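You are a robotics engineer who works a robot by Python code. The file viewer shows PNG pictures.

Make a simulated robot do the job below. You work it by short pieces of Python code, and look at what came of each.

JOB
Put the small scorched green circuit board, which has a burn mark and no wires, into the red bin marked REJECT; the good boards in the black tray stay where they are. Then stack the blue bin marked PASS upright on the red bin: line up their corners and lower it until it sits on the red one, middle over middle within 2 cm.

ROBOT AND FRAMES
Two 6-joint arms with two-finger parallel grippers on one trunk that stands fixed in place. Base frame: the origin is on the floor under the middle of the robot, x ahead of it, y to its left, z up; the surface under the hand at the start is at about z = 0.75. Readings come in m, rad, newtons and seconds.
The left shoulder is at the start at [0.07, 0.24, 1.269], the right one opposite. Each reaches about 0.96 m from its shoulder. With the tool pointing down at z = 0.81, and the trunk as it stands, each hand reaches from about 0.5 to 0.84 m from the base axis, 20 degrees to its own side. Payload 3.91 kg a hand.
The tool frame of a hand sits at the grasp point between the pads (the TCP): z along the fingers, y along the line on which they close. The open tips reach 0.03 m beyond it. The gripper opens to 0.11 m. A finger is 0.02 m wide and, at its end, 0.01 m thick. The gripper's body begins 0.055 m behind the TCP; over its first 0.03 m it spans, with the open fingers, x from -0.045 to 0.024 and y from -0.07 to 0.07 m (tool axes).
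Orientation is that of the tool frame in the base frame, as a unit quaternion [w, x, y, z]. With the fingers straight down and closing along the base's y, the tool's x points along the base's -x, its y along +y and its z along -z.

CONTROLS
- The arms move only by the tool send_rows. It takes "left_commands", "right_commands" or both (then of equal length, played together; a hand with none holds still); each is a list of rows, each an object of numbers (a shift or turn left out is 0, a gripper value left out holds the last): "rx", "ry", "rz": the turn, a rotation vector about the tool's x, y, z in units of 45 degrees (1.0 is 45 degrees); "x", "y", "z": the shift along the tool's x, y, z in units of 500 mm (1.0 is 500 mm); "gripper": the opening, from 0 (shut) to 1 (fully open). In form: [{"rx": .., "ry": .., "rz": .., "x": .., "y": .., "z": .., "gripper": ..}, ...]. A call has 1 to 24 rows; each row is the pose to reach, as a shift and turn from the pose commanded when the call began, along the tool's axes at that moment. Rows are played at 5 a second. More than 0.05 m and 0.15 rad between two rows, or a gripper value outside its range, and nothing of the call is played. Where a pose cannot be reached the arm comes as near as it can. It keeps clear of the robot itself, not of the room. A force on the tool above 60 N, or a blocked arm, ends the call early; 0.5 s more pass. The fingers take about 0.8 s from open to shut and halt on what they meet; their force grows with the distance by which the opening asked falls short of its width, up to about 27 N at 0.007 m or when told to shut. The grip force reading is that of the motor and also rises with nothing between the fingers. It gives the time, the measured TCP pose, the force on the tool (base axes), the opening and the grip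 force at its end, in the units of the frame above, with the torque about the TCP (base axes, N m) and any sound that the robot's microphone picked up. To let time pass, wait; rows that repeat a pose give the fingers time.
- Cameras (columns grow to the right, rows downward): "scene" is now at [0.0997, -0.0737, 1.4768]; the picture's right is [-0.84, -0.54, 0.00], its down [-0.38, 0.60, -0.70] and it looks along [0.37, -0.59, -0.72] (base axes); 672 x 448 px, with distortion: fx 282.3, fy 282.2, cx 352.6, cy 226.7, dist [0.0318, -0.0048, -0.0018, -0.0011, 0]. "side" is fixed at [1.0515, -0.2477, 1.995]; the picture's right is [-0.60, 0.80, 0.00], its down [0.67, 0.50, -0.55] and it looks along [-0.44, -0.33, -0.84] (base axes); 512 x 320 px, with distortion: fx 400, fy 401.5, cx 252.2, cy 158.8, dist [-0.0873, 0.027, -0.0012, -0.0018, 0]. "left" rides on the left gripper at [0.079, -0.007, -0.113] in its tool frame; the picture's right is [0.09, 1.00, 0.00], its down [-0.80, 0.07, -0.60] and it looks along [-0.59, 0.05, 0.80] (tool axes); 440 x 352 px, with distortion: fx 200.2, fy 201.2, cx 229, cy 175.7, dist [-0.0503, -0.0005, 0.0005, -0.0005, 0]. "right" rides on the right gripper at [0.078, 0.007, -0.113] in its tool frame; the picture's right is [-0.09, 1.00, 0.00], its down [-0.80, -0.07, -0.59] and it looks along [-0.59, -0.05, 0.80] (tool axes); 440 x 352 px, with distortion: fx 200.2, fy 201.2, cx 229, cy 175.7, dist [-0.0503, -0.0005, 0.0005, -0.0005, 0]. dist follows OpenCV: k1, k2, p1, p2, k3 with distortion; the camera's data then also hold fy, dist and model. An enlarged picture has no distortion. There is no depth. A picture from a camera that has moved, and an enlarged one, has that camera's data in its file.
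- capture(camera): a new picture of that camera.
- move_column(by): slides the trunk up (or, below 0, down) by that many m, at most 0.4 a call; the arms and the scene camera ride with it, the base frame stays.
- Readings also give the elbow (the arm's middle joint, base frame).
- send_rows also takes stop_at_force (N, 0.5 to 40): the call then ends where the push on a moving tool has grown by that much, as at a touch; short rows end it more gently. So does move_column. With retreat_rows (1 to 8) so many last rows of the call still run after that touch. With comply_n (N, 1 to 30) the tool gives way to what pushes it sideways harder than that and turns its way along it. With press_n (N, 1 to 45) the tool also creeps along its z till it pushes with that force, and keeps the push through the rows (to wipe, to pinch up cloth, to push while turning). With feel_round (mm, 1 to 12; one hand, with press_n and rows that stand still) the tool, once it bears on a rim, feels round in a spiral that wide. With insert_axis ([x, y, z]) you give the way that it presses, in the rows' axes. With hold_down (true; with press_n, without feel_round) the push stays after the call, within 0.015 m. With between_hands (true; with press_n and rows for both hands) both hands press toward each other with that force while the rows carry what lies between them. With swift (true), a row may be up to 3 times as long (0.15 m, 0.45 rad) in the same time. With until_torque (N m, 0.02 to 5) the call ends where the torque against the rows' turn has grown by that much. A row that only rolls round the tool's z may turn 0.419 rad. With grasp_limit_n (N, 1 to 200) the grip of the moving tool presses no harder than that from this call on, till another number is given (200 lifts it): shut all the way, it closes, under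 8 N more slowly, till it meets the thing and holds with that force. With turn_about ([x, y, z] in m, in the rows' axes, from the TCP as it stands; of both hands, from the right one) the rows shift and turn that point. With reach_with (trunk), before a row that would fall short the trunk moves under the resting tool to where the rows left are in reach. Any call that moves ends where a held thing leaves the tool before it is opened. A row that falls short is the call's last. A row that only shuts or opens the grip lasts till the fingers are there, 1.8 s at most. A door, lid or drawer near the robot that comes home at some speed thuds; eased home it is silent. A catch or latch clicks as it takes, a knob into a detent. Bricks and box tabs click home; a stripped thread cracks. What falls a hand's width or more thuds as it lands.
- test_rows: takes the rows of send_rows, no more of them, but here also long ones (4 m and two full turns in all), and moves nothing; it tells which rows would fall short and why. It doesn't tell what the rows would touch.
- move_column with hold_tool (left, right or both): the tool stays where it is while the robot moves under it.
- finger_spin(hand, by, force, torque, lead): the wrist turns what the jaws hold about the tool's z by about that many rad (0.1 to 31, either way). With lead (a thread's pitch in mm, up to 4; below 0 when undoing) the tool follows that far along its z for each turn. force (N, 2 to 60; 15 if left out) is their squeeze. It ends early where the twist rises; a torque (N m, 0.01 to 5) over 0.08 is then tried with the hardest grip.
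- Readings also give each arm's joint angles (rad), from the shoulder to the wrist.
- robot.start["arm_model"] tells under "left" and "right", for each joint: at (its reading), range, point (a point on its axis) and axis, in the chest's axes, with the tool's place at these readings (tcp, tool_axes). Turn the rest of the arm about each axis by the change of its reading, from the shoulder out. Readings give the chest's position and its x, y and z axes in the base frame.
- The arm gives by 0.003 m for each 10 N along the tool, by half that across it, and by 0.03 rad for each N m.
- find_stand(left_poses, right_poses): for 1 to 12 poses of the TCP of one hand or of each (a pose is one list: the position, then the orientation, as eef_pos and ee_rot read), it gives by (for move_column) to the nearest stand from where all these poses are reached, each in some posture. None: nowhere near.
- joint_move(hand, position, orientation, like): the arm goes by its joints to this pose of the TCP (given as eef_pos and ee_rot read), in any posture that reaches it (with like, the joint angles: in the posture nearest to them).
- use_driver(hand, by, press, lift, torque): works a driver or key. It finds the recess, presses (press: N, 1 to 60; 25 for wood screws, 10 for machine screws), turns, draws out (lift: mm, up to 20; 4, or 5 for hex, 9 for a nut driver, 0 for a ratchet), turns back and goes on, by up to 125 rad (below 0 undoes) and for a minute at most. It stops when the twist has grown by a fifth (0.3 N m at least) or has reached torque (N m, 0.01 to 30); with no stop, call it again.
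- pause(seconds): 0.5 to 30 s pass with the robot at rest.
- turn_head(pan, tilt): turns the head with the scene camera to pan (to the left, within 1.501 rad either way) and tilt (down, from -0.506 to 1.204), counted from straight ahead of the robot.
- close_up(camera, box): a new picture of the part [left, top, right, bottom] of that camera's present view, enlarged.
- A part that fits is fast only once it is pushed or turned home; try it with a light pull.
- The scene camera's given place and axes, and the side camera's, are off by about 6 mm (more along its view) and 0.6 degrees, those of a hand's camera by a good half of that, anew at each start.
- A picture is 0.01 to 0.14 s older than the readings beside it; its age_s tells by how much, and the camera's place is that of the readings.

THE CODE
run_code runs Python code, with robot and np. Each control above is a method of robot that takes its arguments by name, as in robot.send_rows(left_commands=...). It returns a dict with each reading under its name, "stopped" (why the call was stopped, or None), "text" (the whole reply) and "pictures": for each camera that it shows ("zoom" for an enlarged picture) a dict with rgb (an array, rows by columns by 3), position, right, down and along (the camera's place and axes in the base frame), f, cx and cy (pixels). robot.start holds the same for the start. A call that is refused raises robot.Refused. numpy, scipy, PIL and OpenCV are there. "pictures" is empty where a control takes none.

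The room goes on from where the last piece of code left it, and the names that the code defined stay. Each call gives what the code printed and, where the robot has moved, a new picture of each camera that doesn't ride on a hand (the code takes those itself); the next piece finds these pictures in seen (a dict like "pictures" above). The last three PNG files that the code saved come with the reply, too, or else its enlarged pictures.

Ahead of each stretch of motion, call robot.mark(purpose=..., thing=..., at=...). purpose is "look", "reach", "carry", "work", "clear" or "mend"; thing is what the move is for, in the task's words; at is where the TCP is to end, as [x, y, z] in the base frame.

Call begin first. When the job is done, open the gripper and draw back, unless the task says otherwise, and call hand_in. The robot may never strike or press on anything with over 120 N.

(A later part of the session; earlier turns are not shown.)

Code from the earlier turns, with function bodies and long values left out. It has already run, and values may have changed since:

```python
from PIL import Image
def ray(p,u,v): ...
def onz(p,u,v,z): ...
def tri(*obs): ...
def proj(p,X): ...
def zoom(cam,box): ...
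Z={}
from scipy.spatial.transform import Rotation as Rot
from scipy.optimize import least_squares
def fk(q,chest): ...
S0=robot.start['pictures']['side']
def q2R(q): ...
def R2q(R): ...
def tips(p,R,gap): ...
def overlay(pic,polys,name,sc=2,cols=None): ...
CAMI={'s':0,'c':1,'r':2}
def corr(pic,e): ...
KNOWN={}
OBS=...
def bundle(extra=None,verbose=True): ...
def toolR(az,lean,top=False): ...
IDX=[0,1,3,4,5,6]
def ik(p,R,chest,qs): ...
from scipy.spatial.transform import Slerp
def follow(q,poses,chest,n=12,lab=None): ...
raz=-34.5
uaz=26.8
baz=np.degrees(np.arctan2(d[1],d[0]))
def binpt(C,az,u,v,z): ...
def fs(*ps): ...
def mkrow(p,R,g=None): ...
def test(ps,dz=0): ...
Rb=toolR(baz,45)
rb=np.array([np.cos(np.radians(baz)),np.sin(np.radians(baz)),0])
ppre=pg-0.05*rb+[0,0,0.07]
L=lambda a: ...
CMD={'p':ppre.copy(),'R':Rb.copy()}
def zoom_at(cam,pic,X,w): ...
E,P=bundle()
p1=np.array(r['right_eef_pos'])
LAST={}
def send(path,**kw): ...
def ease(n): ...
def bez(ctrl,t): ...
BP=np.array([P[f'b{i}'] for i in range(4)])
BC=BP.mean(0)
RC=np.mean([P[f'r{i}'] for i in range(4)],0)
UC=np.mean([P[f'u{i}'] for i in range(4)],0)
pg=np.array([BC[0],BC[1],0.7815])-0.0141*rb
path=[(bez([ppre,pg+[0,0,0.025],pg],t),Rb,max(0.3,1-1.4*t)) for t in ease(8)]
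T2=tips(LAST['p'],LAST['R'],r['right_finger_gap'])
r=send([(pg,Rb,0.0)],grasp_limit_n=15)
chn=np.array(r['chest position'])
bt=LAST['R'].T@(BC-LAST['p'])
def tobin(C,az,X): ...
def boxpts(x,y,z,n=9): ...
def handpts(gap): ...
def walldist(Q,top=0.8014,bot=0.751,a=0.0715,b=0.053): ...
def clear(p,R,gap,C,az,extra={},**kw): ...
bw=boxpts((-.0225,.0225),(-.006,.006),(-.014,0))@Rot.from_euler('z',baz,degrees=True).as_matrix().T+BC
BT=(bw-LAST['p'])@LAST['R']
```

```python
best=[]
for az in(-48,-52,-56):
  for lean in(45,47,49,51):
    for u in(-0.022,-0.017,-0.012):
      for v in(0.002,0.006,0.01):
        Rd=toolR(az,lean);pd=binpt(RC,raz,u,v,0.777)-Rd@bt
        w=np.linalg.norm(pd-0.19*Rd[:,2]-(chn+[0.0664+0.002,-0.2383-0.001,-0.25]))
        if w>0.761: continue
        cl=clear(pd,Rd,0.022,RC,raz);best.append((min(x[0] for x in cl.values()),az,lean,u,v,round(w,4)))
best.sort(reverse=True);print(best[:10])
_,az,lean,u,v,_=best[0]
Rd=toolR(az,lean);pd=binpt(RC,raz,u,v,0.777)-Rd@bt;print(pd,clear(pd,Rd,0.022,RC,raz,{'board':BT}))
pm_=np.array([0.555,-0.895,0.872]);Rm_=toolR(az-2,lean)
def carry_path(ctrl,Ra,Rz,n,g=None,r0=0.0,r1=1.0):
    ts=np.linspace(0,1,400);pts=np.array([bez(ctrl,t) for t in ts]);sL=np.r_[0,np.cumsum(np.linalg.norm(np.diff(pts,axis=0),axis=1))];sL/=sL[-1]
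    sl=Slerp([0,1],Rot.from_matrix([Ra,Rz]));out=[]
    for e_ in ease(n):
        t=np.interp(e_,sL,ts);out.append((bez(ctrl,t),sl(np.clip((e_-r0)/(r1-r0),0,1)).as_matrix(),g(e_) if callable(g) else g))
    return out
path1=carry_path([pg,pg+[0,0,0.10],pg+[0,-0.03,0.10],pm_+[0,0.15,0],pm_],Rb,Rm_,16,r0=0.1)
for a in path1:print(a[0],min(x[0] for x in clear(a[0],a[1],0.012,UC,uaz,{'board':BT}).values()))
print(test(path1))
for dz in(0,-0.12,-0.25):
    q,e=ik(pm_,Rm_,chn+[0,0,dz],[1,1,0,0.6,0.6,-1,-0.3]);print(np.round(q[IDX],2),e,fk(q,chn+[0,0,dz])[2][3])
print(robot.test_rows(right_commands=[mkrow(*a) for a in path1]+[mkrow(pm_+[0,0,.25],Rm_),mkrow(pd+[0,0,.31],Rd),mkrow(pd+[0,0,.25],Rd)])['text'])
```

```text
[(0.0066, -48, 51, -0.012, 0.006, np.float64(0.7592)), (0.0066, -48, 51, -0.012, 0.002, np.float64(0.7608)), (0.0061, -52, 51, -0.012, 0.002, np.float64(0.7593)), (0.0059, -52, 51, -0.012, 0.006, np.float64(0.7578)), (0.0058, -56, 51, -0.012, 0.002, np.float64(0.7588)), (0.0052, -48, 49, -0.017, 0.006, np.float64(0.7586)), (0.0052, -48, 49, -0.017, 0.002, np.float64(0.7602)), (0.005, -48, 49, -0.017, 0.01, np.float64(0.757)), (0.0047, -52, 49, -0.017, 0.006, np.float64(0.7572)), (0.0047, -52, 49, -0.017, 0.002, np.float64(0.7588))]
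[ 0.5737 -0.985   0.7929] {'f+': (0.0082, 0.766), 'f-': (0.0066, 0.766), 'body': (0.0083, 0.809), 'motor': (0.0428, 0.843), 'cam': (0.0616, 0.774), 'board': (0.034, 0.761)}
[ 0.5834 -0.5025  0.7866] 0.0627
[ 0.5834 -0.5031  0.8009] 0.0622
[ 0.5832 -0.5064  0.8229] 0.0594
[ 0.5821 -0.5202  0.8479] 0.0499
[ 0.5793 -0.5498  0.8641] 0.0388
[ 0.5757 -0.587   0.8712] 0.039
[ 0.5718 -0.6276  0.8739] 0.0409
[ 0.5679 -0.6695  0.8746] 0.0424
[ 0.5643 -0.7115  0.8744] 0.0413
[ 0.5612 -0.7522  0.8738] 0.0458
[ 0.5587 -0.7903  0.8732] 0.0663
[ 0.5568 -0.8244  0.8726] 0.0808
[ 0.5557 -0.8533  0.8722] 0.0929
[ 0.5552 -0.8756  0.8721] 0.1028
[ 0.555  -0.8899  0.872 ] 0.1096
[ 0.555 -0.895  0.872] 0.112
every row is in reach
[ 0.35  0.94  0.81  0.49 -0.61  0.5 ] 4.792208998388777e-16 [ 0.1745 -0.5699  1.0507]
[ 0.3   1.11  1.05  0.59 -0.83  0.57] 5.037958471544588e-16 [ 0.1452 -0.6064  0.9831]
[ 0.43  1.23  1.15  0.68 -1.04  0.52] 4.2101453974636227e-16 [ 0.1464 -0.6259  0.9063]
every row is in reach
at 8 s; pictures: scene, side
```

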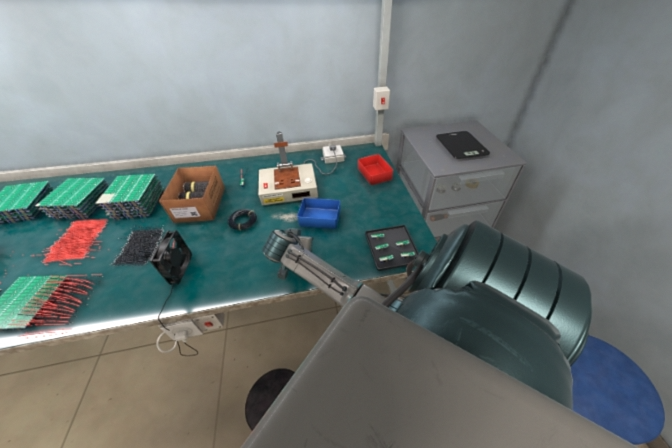

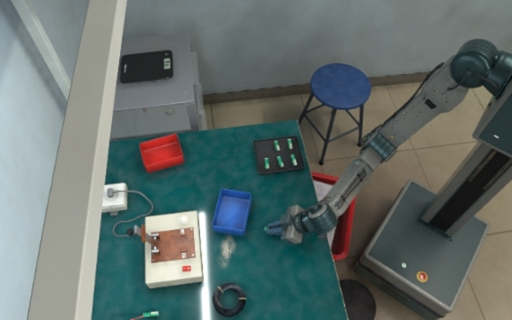

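```python
robot.mark(purpose='carry',thing='scorched green circuit board into the red REJECT bin',at=L(pd))
r=send(path1)
assert r['stopped'] is None and r['right_finger_gap']>0.008
r=robot.move_column(by=-0.25,hold_tool='right');print(r['text'])
LAST.update(r=r,p=np.array(r['right_eef_pos']),R=q2R(r['right_ee_rot']))
def rrect(C,az,z,a=0.0715,b=0.053,rad=0.006,n=5):
    pts=[]
    for k,(su,sv) in enumerate([(1,1),(-1,1),(-1,-1),(1,-1)]):
        for t in np.linspace(0,np.pi/2,n)+k*np.pi/2:
            pts.append(binpt(C,az,su*(a-rad)+rad*np.cos(t),sv*(b-rad)+rad*np.sin(t),z))
    return np.array(pts)
Z['r3']=robot.capture(camera='right')['pictures']['right']
Z['r_red3']=zoom_at('right',Z['r3'],RC-[0,0,.03],150)
overlay(corr(Z['r_red3'],E[2]),[rrect(RC,raz,0.8014)],'a.png',3)
```

```text
t: 12.6
right_eef_pos: [0.5563, -0.8945, 0.8716]
right_ee_rot: [0.388, 0.383, 0.818, -0.182]
right_force: [0.3, -0.5, -0.4]
right_moment: [0.01, -0.02, -0.02]
right_finger_gap: 0.0108
right_gripper_force: 13.3
right_joint angles: [0.337, 0.949, 0.0, 0.841, 0.485, -0.621, 0.522]
right_elbow: [0.1694, -0.5738, 1.05]
right joints allow a turn about the tool's z of: [2.443, -3.491]
trunk travel left (down, up): [-0.764, 0.176]
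chest position: [0.0038, -0.0017, 1.2675]
err [ 0.0013  0.0005 -0.0004] [ 0.1586  0.1733 -0.1943]
t: 16.8
left_eef_pos: [0.7247, 0.2387, 0.7037]
left_ee_rot: [-0.001, 0.0, 1.0, 0.001]
left_force: [0.5, -0.6, 0.2]
left_moment: [0.03, -0.03, 0.0]
left_finger_gap: 0.1099
left_gripper_force: 0.0
left_joint angles: [0.838, 0.0, 0.0, 1.18, 0.0, -2.016, 0.0]
left_elbow: [0.3886, 0.2382, 0.758]
right_eef_pos: [0.5539, -0.895, 0.873]
right_ee_rot: [0.388, 0.383, 0.818, -0.182]
right_force: [0.1, 0.4, 0.2]
right_moment: [0.01, 0.03, -0.04]
right_finger_gap: 0.0108
right_gripper_force: 12.9
right_joint angles: [0.428, 1.248, 0.0, 1.169, 0.686, -1.052, 0.538]
right_elbow: [0.1435, -0.6287, 0.9062]
trunk travel left (down, up): [-0.514, 0.426]
chest position: [0.0032, -0.002, 1.017]
chest axes: [[1.0, 0.0, -0.0032], [0.0, 1.0, 0.002], [0.0032, -0.002, 1.0]]
head pan, tilt: [-1.005, 0.794]
at 17 s; pictures: scene, side, a.png
```

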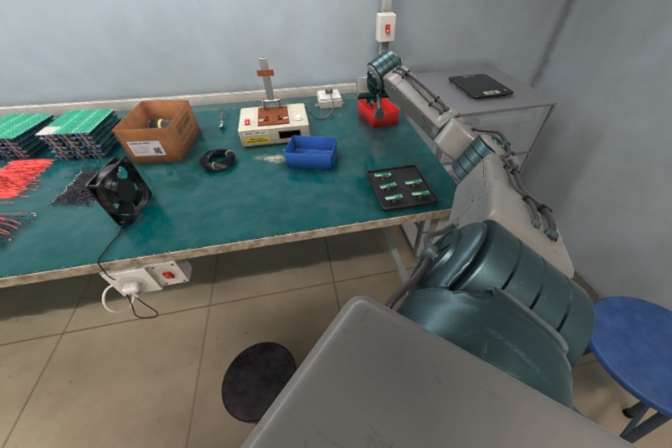

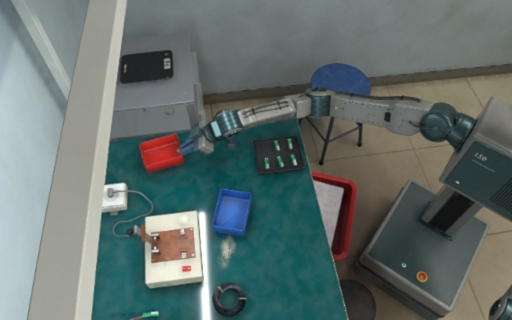

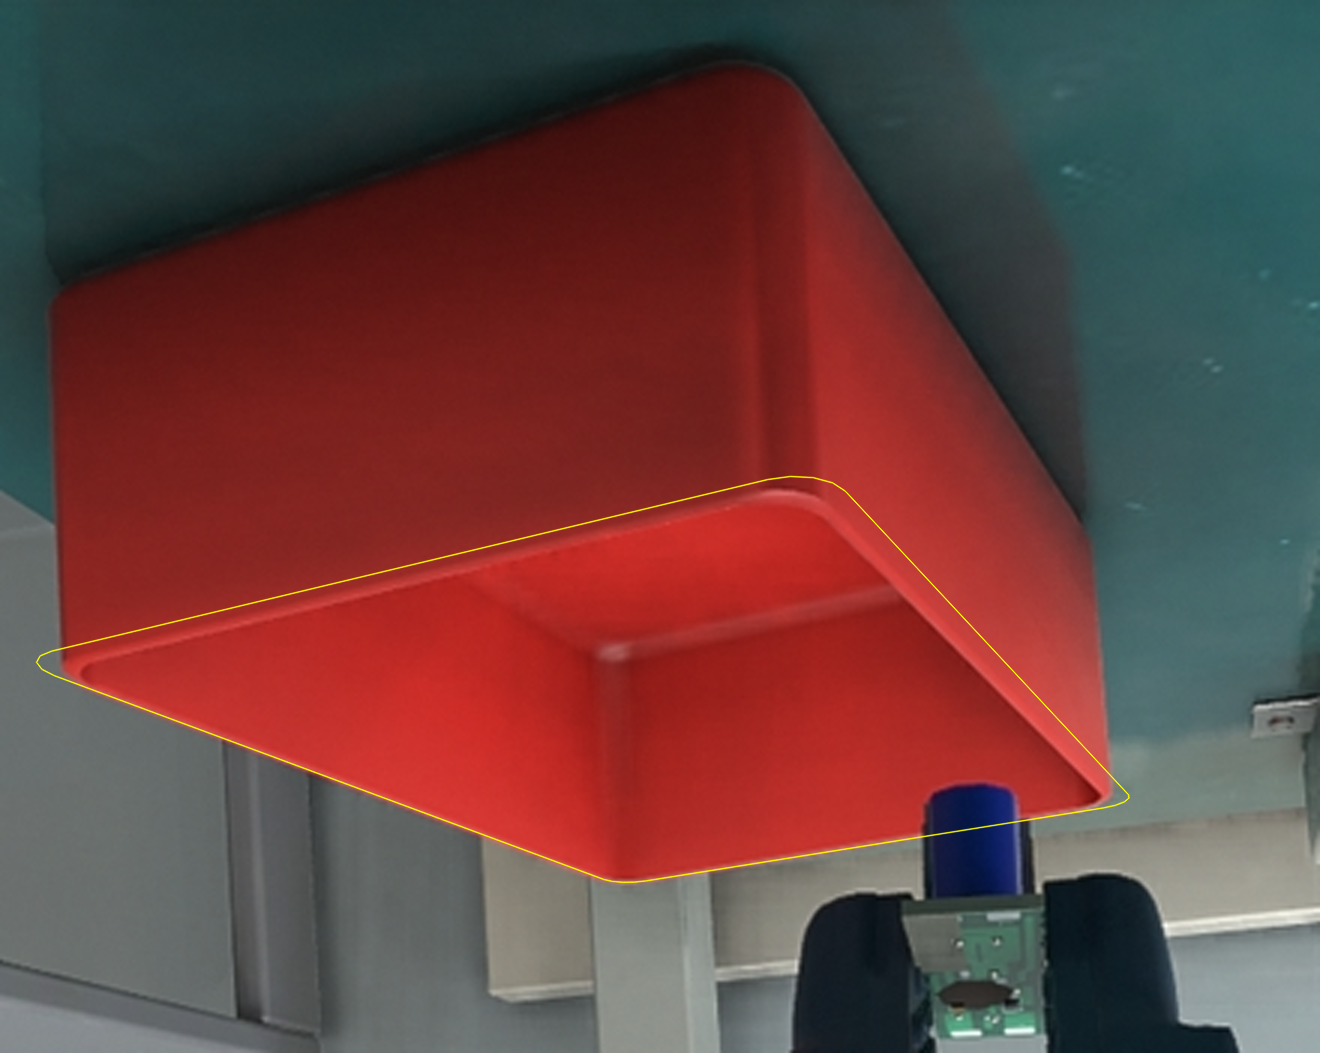

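```python
from scipy.spatial import ConvexHull
from scipy.ndimage import map_coordinates, gaussian_filter
def binmodel(a,b,hh,rad,fil):
    V=[rrect([0,0],0,0,a,b,rad,6)]
    for t in np.linspace(0,np.pi/2,4):
        i=fil*(1-np.cos(t));V.append(rrect([0,0],0,-hh+fil*(1-np.sin(t)),a-i,b-i,max(rad-i,0.0005),6))
    return np.vstack(V)
def chroma(rgb,col):
    f=rgb.astype(float)
    return gaussian_filter(f[...,0]-f[...,1] if col=='red' else f[...,2]-f[...,1],0.6)
def edgepts(pic,V,col,k=8,step=6,thr=None):
    uv=proj(pic,V);H=ConvexHull(uv);I=chroma(pic['rgb'],col);out=[];vs=H.vertices
    for i,j in zip(vs,np.roll(vs,-1)):
        d=uv[j]-uv[i];l=np.linalg.norm(d)
        if l<1.5:continue
        d/=l;n=np.array([d[1],-d[0]]);m=max(1,int(l/step));bottom=(i>=24 and j>=24)
        for t in (np.arange(m)+.5)/m:
            x=uv[i]+d*l*t;ss=np.arange(-k,k+.01,.25)
            pts=x+ss[:,None]*n
            if pts.min()<2 or pts[:,0].max()>I.shape[1]-3 or pts[:,1].max()>I.shape[0]-3:continue
            pr=np.mean([map_coordinates(I,[(pts+o*d)[:,1],(pts+o*d)[:,0]],order=1) for o in(-1.5,0,1.5)],0)
            g=pr[:-8]-pr[8:];m_=np.argmax(g)+4
            if m_<10 or m_>len(ss)-11:continue
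            hi,lo=pr[m_-10],pr[m_+10]
            if hi-lo<(thr or (40 if col=='red' else 22)) or lo>22:continue
            off=ss[m_-10]+0.25*(np.clip((pr[m_-10:m_+11]-lo)/(hi-lo),0,1).sum()-.5)
            out.append([*(x+off*n),bottom])
    return np.array(out).reshape(-1,3)
def hullres(pic,V,pts):
    eq=ConvexHull(proj(pic,V)).equations
    return (pts[:,:2]@eq[:,:2].T+eq[:,2]).max(1)
def Rz(a):return Rot.from_euler('z',a).as_matrix()
Z['s_red3']=zoom('side',[120,126,204,179])
Z['c_blue3']=zoom_at('scene',seen['scene'],UC-[0,0,.02],100)
Z['c_red3']=zoom_at('scene',seen['scene'],RC-[0,0,.0],100)
for n,(u,v) in zip(['b0','b1','b2','b3'],[(387,403),(490,395),(491,265),(356,278)]):
    OBS.append((n,'r_board2',(u+.5)/2-.5,(v+.5)/2-.5,2.5))
VIEWS=[('s_red','red'),('c_red1','red'),('r_red','red'),('r_red3','red'),('s_blue','blue'),('c_blue1','blue'),('r_blue1','blue'),('c_blue3','blue')]
sig=np.array([[.005,.005,.008,.008,.008,.008]]*2+[[.003,.003,.004,.005,.005,.005]])
x=np.r_[E.ravel(),RC[0],RC[1],np.radians(raz),UC[0],UC[1],np.radians(uaz),0.8014,0.0708,0.0525,0.051,0.007,0.004,BP.ravel()]
def unpack(x):
    E=x[:18].reshape(3,6);M=binmodel(*x[25:30])
    return E,{'red':M@Rz(x[20]).T+[x[18],x[19],x[24]],'blue':M@Rz(x[23]).T+[x[21],x[22],x[24]]}
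for it in range(3):
    E_,VV=unpack(x);EP={k:edgepts(corr(Z[k],E_[CAMI[k[0]]]),VV[c_],c_,k=10 if it==0 else 6) for k,c_ in VIEWS}
    def res(x):
        E_,VV=unpack(x);r=list((E_/sig).ravel());PP={f'b{i}':x[30+3*i:33+3*i] for i in range(4)};PP.update(KNOWN);cache={}
        for n,k,u,v,sg in OBS:
            if n in PP:
                if k not in cache:cache[k]=corr(Z[k],E_[CAMI[k[0]]])
                r+=list((proj(cache[k],PP[n])[0]-[u,v])/sg)
        for k,c_ in VIEWS:
            e=hullres(corr(Z[k],E_[CAMI[k[0]]]),VV[c_],EP[k]);e=e/np.sqrt(np.sqrt(1+e*e))
            r+=list(e/np.where(EP[k][:,2],5,2.5))
        return np.array(r)
    sol=least_squares(res,x,x_scale=0.005);x=sol.x
XF=x.copy();E,VV=unpack(x);print(E);print(x[18:30],np.degrees(x[[20,23]]),sol.cost)
for k,c_ in VIEWS:
    e=hullres(corr(Z[k],E[CAMI[k[0]]]),VV[c_],EP[k]);print(k,len(e),e.mean().round(2),e.std().round(2))
RC=np.array([x[18],x[19],x[24]]);raz=np.degrees(x[20]);UC=np.array([x[21],x[22],x[24]]);uaz=np.degrees(x[23]);BA,BB,BH,BRAD,BFIL=x[25:30];BM=binmodel(*x[25:30])
overlay(corr(Z['r_red3'],E[2]),[VV['red'][:24],VV['red'][-24:]],'a.png',3)
overlay(corr(Z['s_red3'],E[0]),[VV['red'][:24],VV['red'][-24:]]+tips(LAST['p'],LAST['R'],0.012),'b.png',2)
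overlay(corr(Z['s_blue'],E[0]),[VV['blue'][:24],VV['blue'][-24:]],'c.png',2)
```

```text
[[ 0.0039  0.0028  0.0021  0.0034 -0.0023  0.0019]
 [ 0.0022 -0.0039 -0.0003  0.0067 -0.0095  0.0009]
 [-0.0022 -0.0007 -0.002   0.0059 -0.002   0.0033]]
[ 0.5899 -1.0114 -0.5965  0.6208 -0.6552  0.4689  0.8001  0.0702  0.0526
  0.0491  0.0082  0.0038] [-34.1791  26.8655] 18.554534539821564
s_red 142 0.16 0.22
c_red1 166 0.01 0.2
r_red 139 0.06 0.29
r_red3 150 0.13 0.33
s_blue 146 -0.08 0.23
c_blue1 172 -0.07 0.23
r_blue1 111 -0.14 0.37
c_blue3 152 -0.01 0.26
at 17 s; pictures: a.png, b.png, c.png
```

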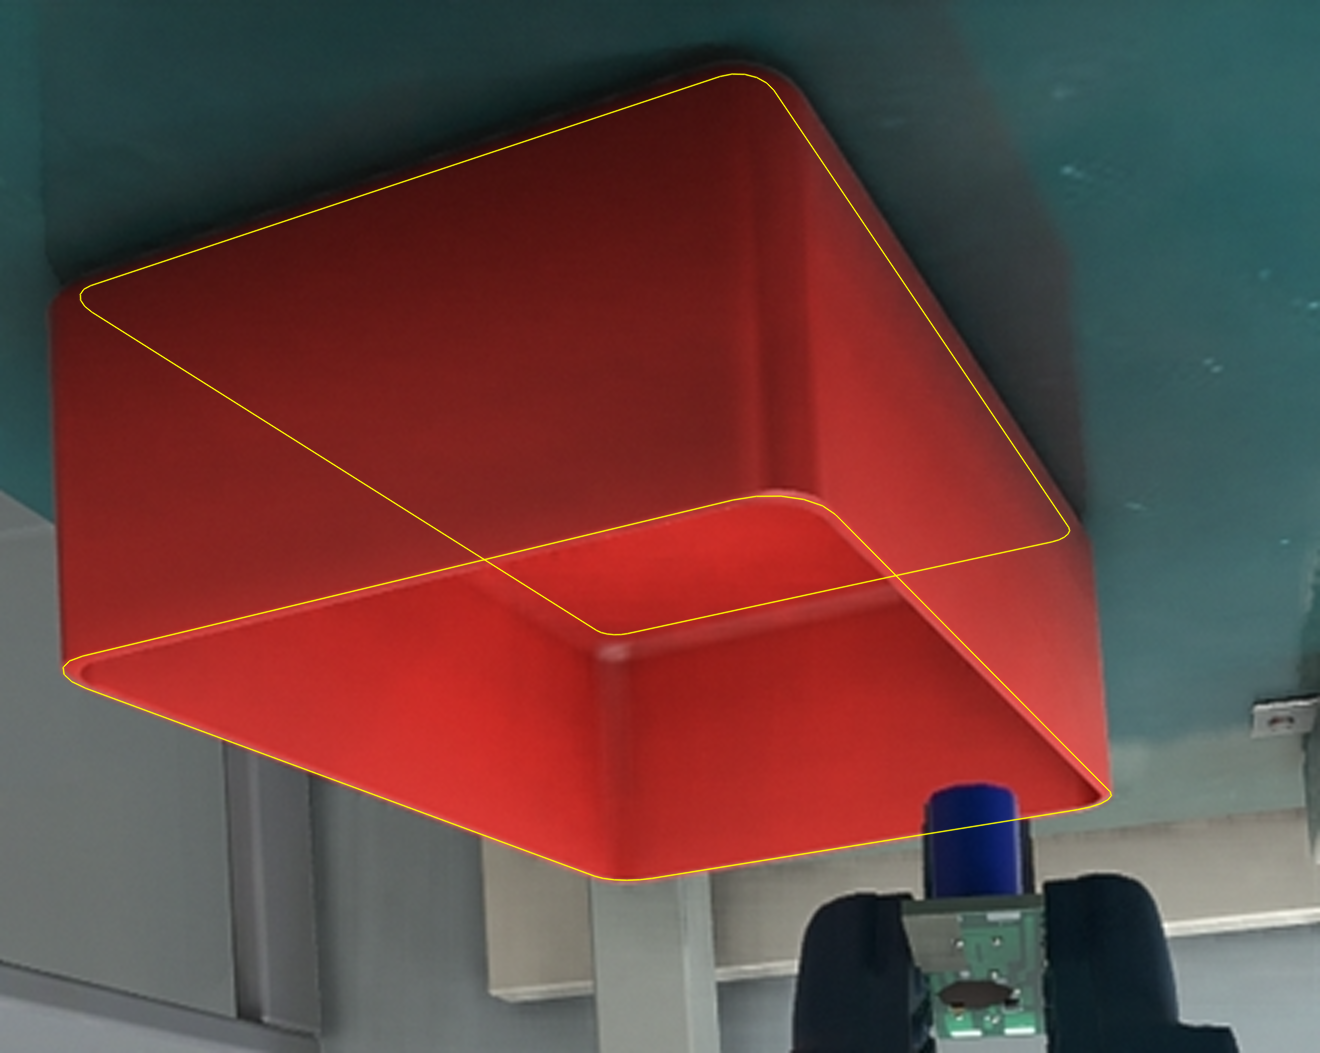

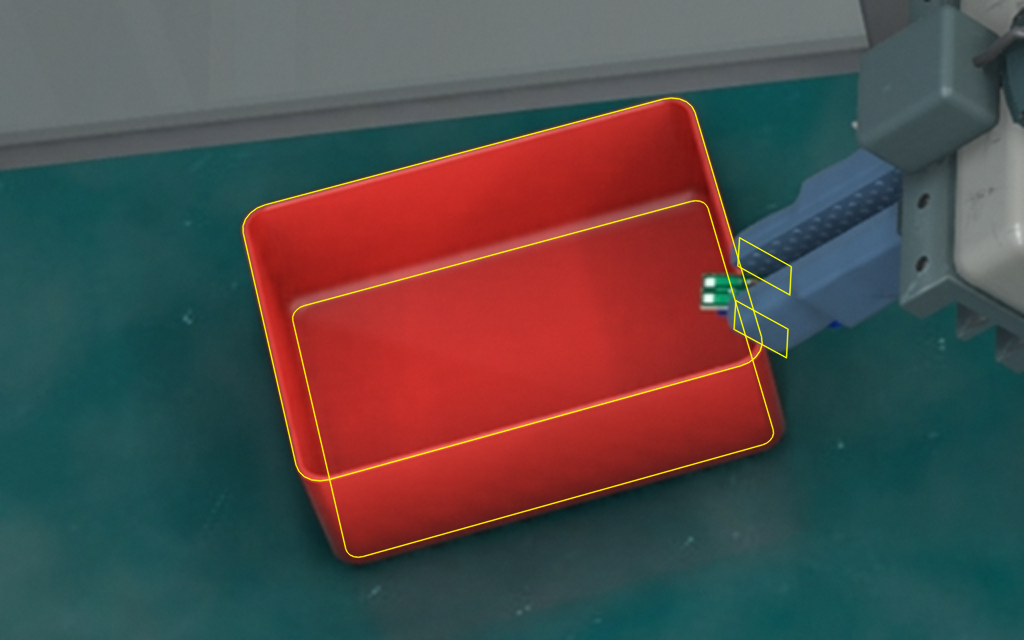

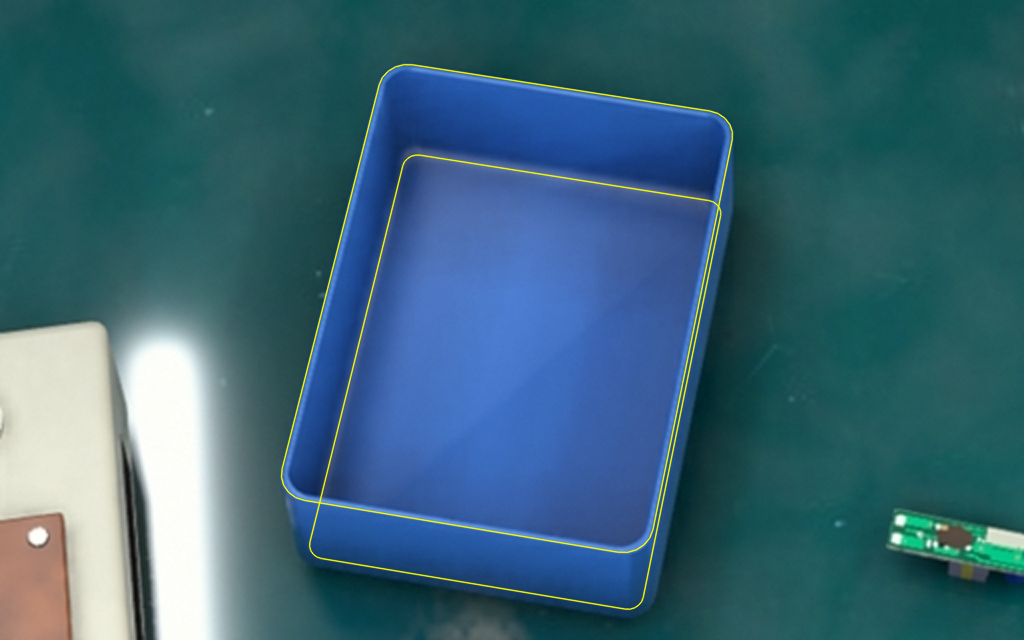

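```python
KW=dict(top=0.8001,a=0.0702,b=0.0526)
Rd=toolR(-49,51);pd=binpt(RC,raz,-0.013,0.006,0.7755)-Rd@bt
print(pd,clear(pd,Rd,0.022,RC,raz,{'board':BT},**KW))
path2=carry_path([pm_,pm_+(pd-pm_)*[0.8,0.8,0.15],pd+[0,0,0.03],pd],Rm_,Rd,10)
cl=[min(x[0] for x in clear(a[0],a[1],0.012,RC,raz,{'board':BT},**KW).values()) for a in path2];print(cl)
t_=test(path2);print(t_)
assert min(cl)>0.005 and t_.startswith('every')
robot.mark(purpose='carry',thing='scorched green circuit board into the red REJECT bin',at=L(pd))
r=send(path2)
Z['s_red4']=zoom('side',[120,126,204,179])
Z['c_red4']=zoom_at('scene',seen['scene'],RC,100)
Z['r_red4']=zoom('right',[110,60,350,252])
```

```text
[ 0.5735 -0.9882  0.7914] {'f+': (0.007, 0.765), 'f-': (0.005, 0.765), 'body': (0.0091, 0.807), 'motor': (0.0421, 0.842), 'cam': (0.0632, 0.773), 'board': (0.032, 0.759)}
[0.0432, 0.0396, 0.0343, 0.0266, 0.02, 0.0201, 0.016, 0.0148, 0.0084, 0.0056]
every row is in reach
t: 19.1
right_eef_pos: [0.5731, -0.9899, 0.7913]
right_ee_rot: [0.391, 0.374, 0.822, -0.176]
right_force: [0.0, 0.3, 0.7]
right_moment: [-0.01, -0.01, -0.01]
right_finger_gap: 0.0108
right_gripper_force: 13.2
right_joint angles: [0.944, 1.025, 0.0, 0.436, 0.572, -0.747, -0.054]
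right_elbow: [0.2534, -0.5898, 0.9098]
right joints allow a turn about the tool's z of: [2.967, -2.967]
trunk travel left (down, up): [-0.514, 0.426]
chest position: [0.0034, -0.0021, 1.0171]
err [-0.0004 -0.0017 -0.0001] [ 0.271  -0.0014  0.1554]
at 19 s; pictures: scene, side, 099_zoom.png, 100_zoom.png, 101_zoom.png
```

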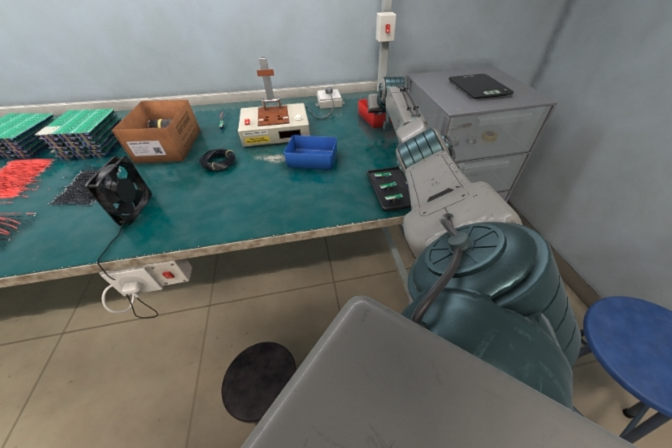

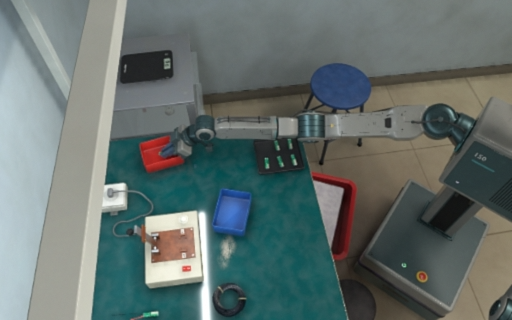

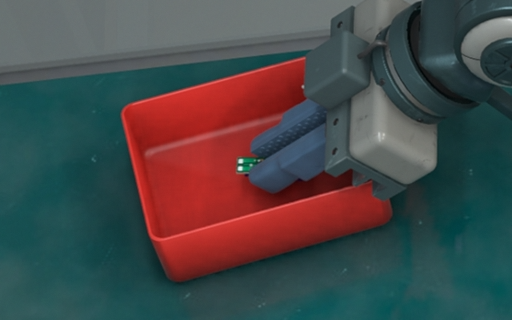

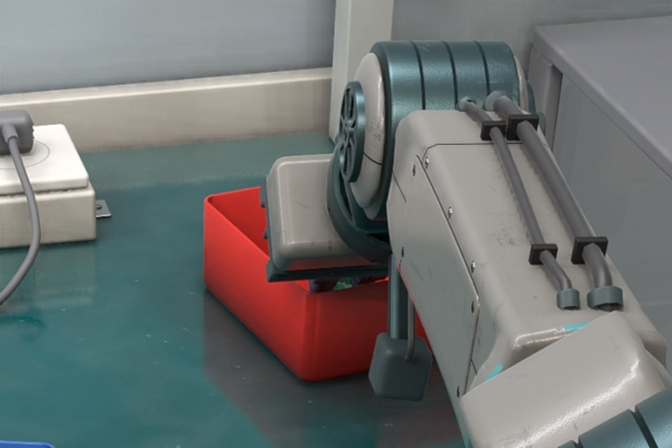

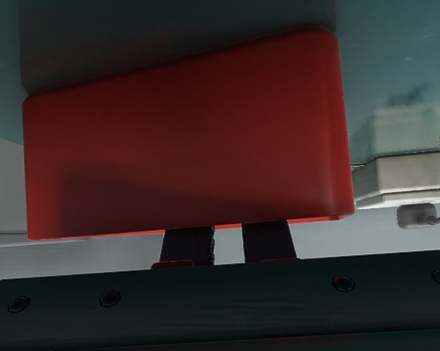

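```python
qn=np.array(r['right_joint angles']);chn=np.array(r['chest position'])
def wrist_path(wctrl,Ra,Rz_,n,g=None,r0=0,r1=1):
    return [(w+0.19*R[:,2],R,g_) for w,R,g_ in carry_path(wctrl,Ra,Rz_,n,g,r0,r1)]
W=lambda p,R:np.array(p)-0.19*R[:,2]
def jpath(path,ch,q):
    out=[]
    for a in path:
        q,e=ik(a[0],a[1],ch,q);out.append(np.r_[q[IDX],e])
    return np.array(out),q
for rise,lean,ug in[(0.08,44,-0.035),(0.09,45,-0.035),(0.10,45,-0.036)]:
    ch=chn+[0.002,-0.001,rise-0.002]
    Ru=toolR(uaz,lean);pu=binpt(UC,uaz,ug,0.0515,0.795);Rs=toolR(raz,lean);ps_=binpt(RC,raz,ug,0.0515,0.845)
    wa=W(pd+[0,0,rise],Rd);wb=W(pu+[0,0,0.055],Ru)
    pa=wrist_path([wa,(wa+wb)/2+[0.015,0,0],wb],Rd,Ru,16)
    J,q=jpath(pa,ch,qn);print(rise,lean,'to blue roll',J[:,1].round(2),J[:,6].max())
    w0=W(pu,Ru);w1=W(ps_+[0,0,0.018],Rs)
    pb=wrist_path([w0,w0+[0,0,0.05],w0+[0.03,-0.02,0.075],w1+[0.0,0.07,0.008],w1],Ru,Rs,20,r0=0.15)
    J,q=jpath([(pu,Ru)]+pb+[(ps_,Rs)],ch,q);print('  carry roll',J[:,1].round(2),J[:,6].max(),J[-1].round(2))
    print('  ',test(pa[1::2]+[(pu,Ru)]+pb[1::2]+[(ps_-[0,0,0.006],Rs)],-rise))
```

```text
0.08 44 to blue roll [1.02 1.03 1.04 1.06 1.07 1.09 1.12 1.14 1.17 1.2  1.23 1.26 1.29 1.31
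 1.33 1.33] 6.62829640721977e-16
  carry roll [1.2  1.21 1.22 1.23 1.24 1.25 1.24 1.22 1.2  1.18 1.16 1.13 1.11 1.1
 1.08 1.06 1.05 1.04 1.03 1.02 1.02 1.01] 1.5573227467823335e-15 [ 0.95  1.01  0.4   0.78 -0.88 -0.39  0.  ]
   every row is in reach
0.09 45 to blue roll [1.02 1.03 1.04 1.06 1.07 1.09 1.12 1.14 1.17 1.19 1.22 1.25 1.28 1.3
 1.31 1.32] 1.6253709919347532e-15
  carry roll [1.19 1.19 1.2  1.21 1.23 1.23 1.23 1.21 1.19 1.17 1.15 1.13 1.11 1.09
 1.08 1.06 1.05 1.03 1.03 1.02 1.02 1.  ] 1.4147440227519064e-15 [ 0.92  1.    0.4   0.81 -0.84 -0.4   0.  ]
   every row is in reach
0.1 45 to blue roll [1.02 1.03 1.04 1.06 1.07 1.09 1.11 1.14 1.16 1.19 1.21 1.24 1.26 1.28
 1.29 1.3 ] 9.352037165096836e-16
  carry roll [1.17 1.17 1.18 1.2  1.21 1.22 1.21 1.2  1.18 1.16 1.14 1.12 1.11 1.09
 1.07 1.06 1.04 1.03 1.02 1.01 1.01 1.  ] 2.207726781493858e-15 [ 0.91  1.    0.39  0.82 -0.82 -0.41  0.  ]
   every row is in reach
at 19 s; pictures: scene, side
```

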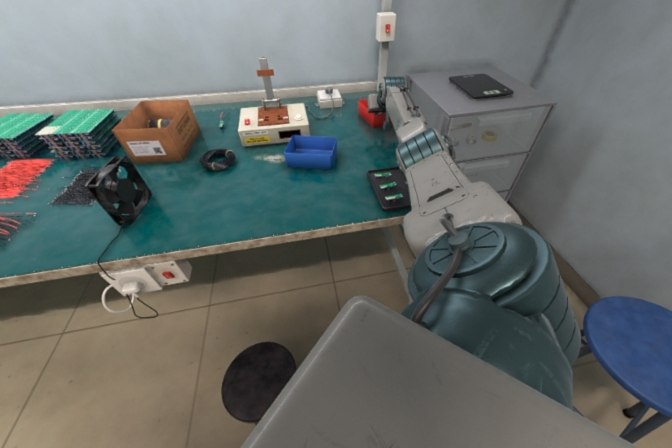

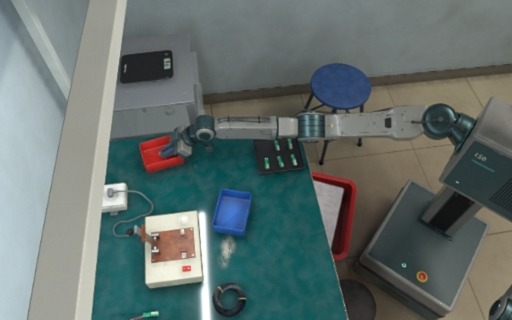

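```python
rise=0.08
robot.mark(purpose='clear',thing='scorched green circuit board',at=L(pd+[0,0,rise]))
r=send([(pd,Rd,0.2)])
r=robot.move_column(by=rise);print(r['text'])
CMD['p']=pd+[0,0,rise]
LAST.update(r=r,p=np.array(r['right_eef_pos']),R=q2R(r['right_ee_rot']))
Z['s_red5']=zoom('side',[120,126,204,179])
C5=robot.capture(camera='scene')['pictures']['scene']
Z['c_test']=zoom_at('scene',C5,[0.76,-0.76,0.83],130)
Z['s_test']=zoom_at('side',S0,[0.78,-0.76,0.80],170)
```

```text
t: 19.9
right_eef_pos: [0.5729, -0.9904, 0.7909]
right_ee_rot: [0.391, 0.373, 0.823, -0.176]
right_force: [0.7, 0.3, -0.3]
right_mean force: [0.16, -0.1, -0.28]
right_moment: [0.03, -0.04, -0.01]
right_finger_gap: 0.0215
right_gripper_force: 0.1
right_joint angles: [0.951, 1.025, 0.0, 0.428, 0.571, -0.745, -0.061]
right_elbow: [0.2558, -0.5914, 0.9114]
right joints allow a turn about the tool's z of: [2.967, -2.967]
trunk travel left (down, up): [-0.514, 0.426]
chest position: [0.0035, -0.002, 1.0171]
err [-0.0006 -0.0022 -0.0005] [0.2464 0.0639 0.2924]
t: 21.6
left_eef_pos: [0.7229, 0.2386, 0.7826]
left_ee_rot: [-0.001, 0.0, 1.0, 0.001]
left_force: [0.2, 0.0, 0.0]
left_moment: [0.0, 0.01, 0.01]
left_finger_gap: 0.1099
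left_gripper_force: 0.0
left_joint angles: [0.834, 0.0, 0.0, 1.18, 0.0, -2.014, 0.0]
left_elbow: [0.3882, 0.2382, 0.8388]
right_eef_pos: [0.5737, -0.9889, 0.8704]
right_ee_rot: [0.391, 0.373, 0.823, -0.176]
right_force: [-0.8, 0.5, 0.1]
right_moment: [0.03, 0.0, 0.01]
right_finger_gap: 0.0215
right_gripper_force: 0.0
right_joint angles: [0.935, 1.025, 0.0, 0.443, 0.576, -0.749, -0.049]
right_elbow: [0.2521, -0.5925, 0.99]
trunk travel left (down, up): [-0.594, 0.346]
chest position: [0.0043, -0.0029, 1.0984]
chest axes: [[1.0, 0.0, -0.0037], [0.0, 1.0, 0.0022], [0.0037, -0.0022, 1.0]]
head pan, tilt: [-1.005, 0.794]
at 22 s; pictures: scene, side, 109_zoom.png, 111_zoom.png, 112_zoom.png
```

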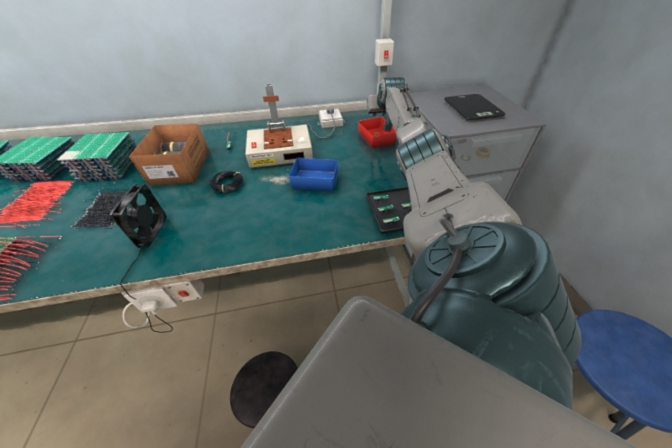

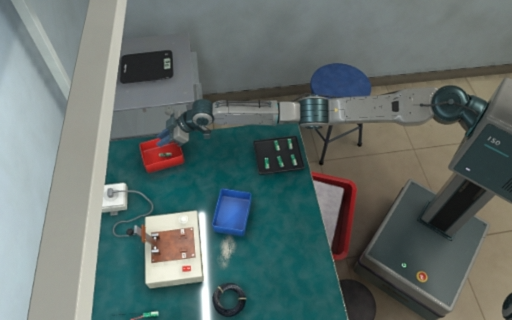

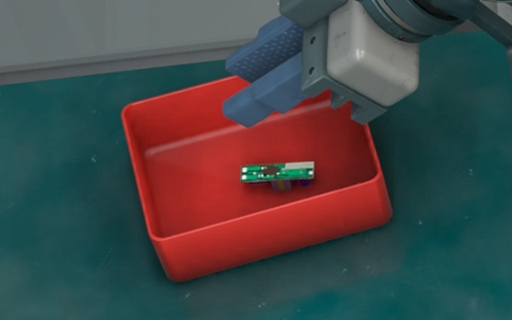

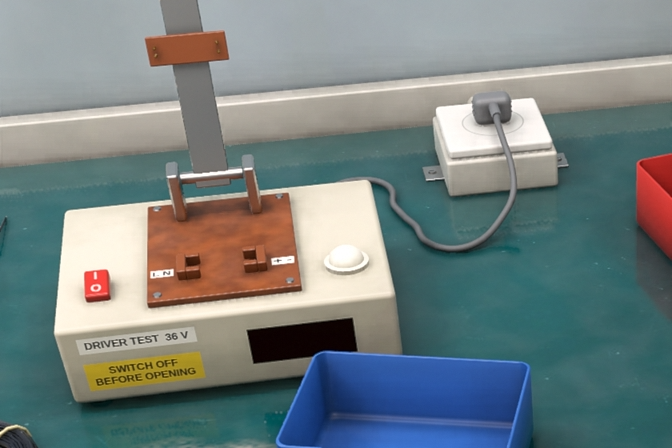

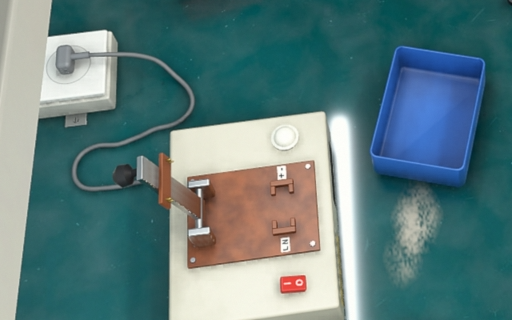

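```python
ct=corr(Z['c_test'],E[1]);st=corr(Z['s_test'],E[0])
print('lamp',tri((ct,345,250),(st,285,135)),'corner',tri((ct,393,295),(st,323,112)),'back',tri((ct,371,181),(st,171,131)),'post',tri((ct,262,246),(st,292,179)))
qn=np.array(r['right_joint angles']);chn=np.array(r['chest position'])
lean=45;ug=-0.035
Ru=toolR(uaz,lean);pu=binpt(UC,uaz,ug,0.0516,0.795)
wa=W(CMD['p'],Rd);wb=W(pu,Ru)
path3=wrist_path([wa,wa+[0.0,0.07,0.005],wb+[0.012,-0.03,0.075],wb+[0,0,0.085],wb+[0,0,0.06],wb],Rd,Ru,22,g=lambda e:0.2+0.1*min(1,2*e),r1=0.72)
print([min(x[0] for x in clear(a[0],a[1],0.11*a[2],UC,uaz,**KW).values()) for a in path3])
print([min(x[0] for x in clear(a[0],a[1],0.11*a[2],RC,raz,**KW).values()) for a in path3])
print(tobin(UC,uaz,np.array([a[0] for a in path3])))
print('rot',np.round([Rot.from_matrix(a[1].T@b[1]).magnitude() for a,b in zip(path3,path3[1:])],3))
J,q=jpath(path3,chn+[0.002,-0.001,-0.002],qn);print(J[:,1].round(2));print(test(path3))
```

```text
lamp (array([ 0.7481, -0.7514,  0.8209]), [0.001017729242663073, 0.001017729242662939]) corner (array([ 0.6994, -0.7412,  0.8076]), [6.463665708189948e-05, 6.463665708228863e-05]) back (array([ 0.8162, -0.8603,  0.8078]), [0.0009352741089775541, 0.0009352741089775494]) post (array([ 0.783 , -0.7083,  0.8321]), [0.0027813075965805838, 0.0027813075965807633])
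[0.1576, 0.1541, 0.149, 0.1429, 0.1365, 0.1197, 0.1043, 0.0935, 0.0805, 0.0572, 0.0426, 0.0427, 0.0436, 0.0351, 0.0267, 0.018, 0.0148, 0.0153, 0.0155, 0.013, 0.01, 0.0089]
[0.0496, 0.0463, 0.0444, 0.045, 0.0445, 0.0483, 0.0636, 0.0849, 0.1086, 0.1248, 0.144, 0.166, 0.1893, 0.2118, 0.2225, 0.2227, 0.2202, 0.2174, 0.215, 0.2132, 0.2122, 0.2118]
[[-0.1906 -0.2738  0.8714]
 [-0.1844 -0.2685  0.8714]
 [-0.1748 -0.2597  0.8714]
 [-0.1624 -0.2475  0.8714]
 [-0.148  -0.2317  0.8714]
 [-0.1322 -0.2124  0.8713]
 [-0.1158 -0.1898  0.8713]
 [-0.0996 -0.1639  0.8713]
 [-0.0842 -0.1353  0.8713]
 [-0.0704 -0.1044  0.8712]
 [-0.0586 -0.0718  0.8709]
 [-0.0491 -0.0384  0.8701]
 [-0.0423 -0.005   0.8682]
 [-0.0383  0.0271  0.8635]
 [-0.0362  0.0441  0.8538]
 [-0.0353  0.0492  0.8407]
 [-0.0351  0.0509  0.828 ]
 [-0.035   0.0514  0.8169]
 [-0.035   0.0516  0.8077]
 [-0.035   0.0516  0.8008]
 [-0.035   0.0516  0.7965]
 [-0.035   0.0516  0.795 ]]
rot [0.032 0.051 0.067 0.082 0.094 0.105 0.113 0.119 0.123 0.125 0.125 0.123
 0.119 0.038 0.    0.    0.    0.    0.    0.    0.   ]
[1.03 1.03 1.04 1.05 1.07 1.08 1.1  1.13 1.15 1.18 1.22 1.25 1.29 1.32
 1.34 1.32 1.29 1.26 1.24 1.23 1.22 1.21]
every row is in reach
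at 22 s; pictures: scene, side
```

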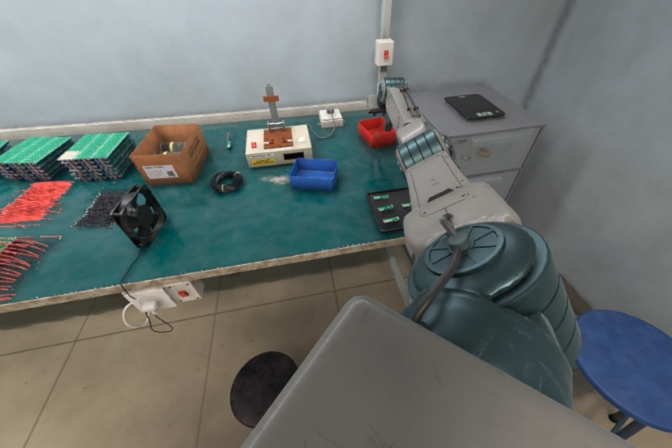

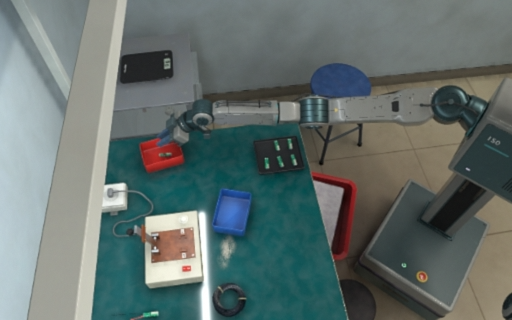

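```python
def ss(t):t=np.clip(t,0,1);return t*t*(3-2*t)
sl=Slerp([0,1],Rot.from_matrix([Rd,Ru]));path3=[]
for i in range(1,21):
    e=ss(i/14);ez=ss((i-10.5)/9.5);R=sl(e).as_matrix()
    w=bez([wa,(wa+wb)/2+[0.012,0,0],wb],e);p=w+0.19*R[:,2];p[2]=CMD['p'][2]+(pu[2]-CMD['p'][2])*ez
    path3.append((p,R,0.2+0.1*min(1,2*e)))
cl=[min(x[0] for x in clear(a[0],a[1],0.11*a[2],UC,uaz,**KW).values()) for a in path3];t_=test(path3);print(cl,t_)
assert min(cl)>0.007 and t_.startswith('every')
robot.mark(purpose='reach',thing='blue PASS bin',at=L(pu))
r=send(path3)
print(tobin(UC,uaz,LAST['p']))
Z['s_blue6']=zoom('side',[188,175,288,238])
Z['r_blue6']=zoom('right',[40,40,300,248])
T2=tips(LAST['p'],LAST['R'],r['right_finger_gap'])
overlay(corr(Z['r_blue6'],E[2]),[VV['blue'][:24],VV['blue'][-24:]],'a.png');overlay(corr(Z['s_blue6'],E[0]),[VV['blue'][:24]]+T2,'b.png')
```

```text
[0.1566, 0.1507, 0.1426, 0.131, 0.1098, 0.0943, 0.0772, 0.0511, 0.0432, 0.0436, 0.047, 0.0379, 0.0314, 0.025, 0.0174, 0.0155, 0.0155, 0.0151, 0.0107, 0.0089] every row is in reach
t: 26.1
right_eef_pos: [0.5651, -0.6242, 0.7953]
right_ee_rot: [0.372, -0.214, 0.899, 0.089]
right_force: [0.0, -0.3, -0.7]
right_moment: [0.01, -0.01, -0.01]
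right_finger_gap: 0.0338
right_gripper_force: 0.0
right_joint angles: [-0.012, 1.222, 0.0, 1.452, 1.747, -0.888, -0.78]
right_elbow: [0.0865, -0.6249, 0.9586]
right joints allow a turn about the tool's z of: [3.665, -2.094]
trunk travel left (down, up): [-0.594, 0.346]
chest position: [0.0032, -0.0022, 1.0993]
err [-0.0012  0.0008  0.0003] [ 0.0276  0.0477 -0.0672]
[[-0.0357  0.0528  0.7953]]
at 26 s; pictures: scene, side, a.png, b.png
```

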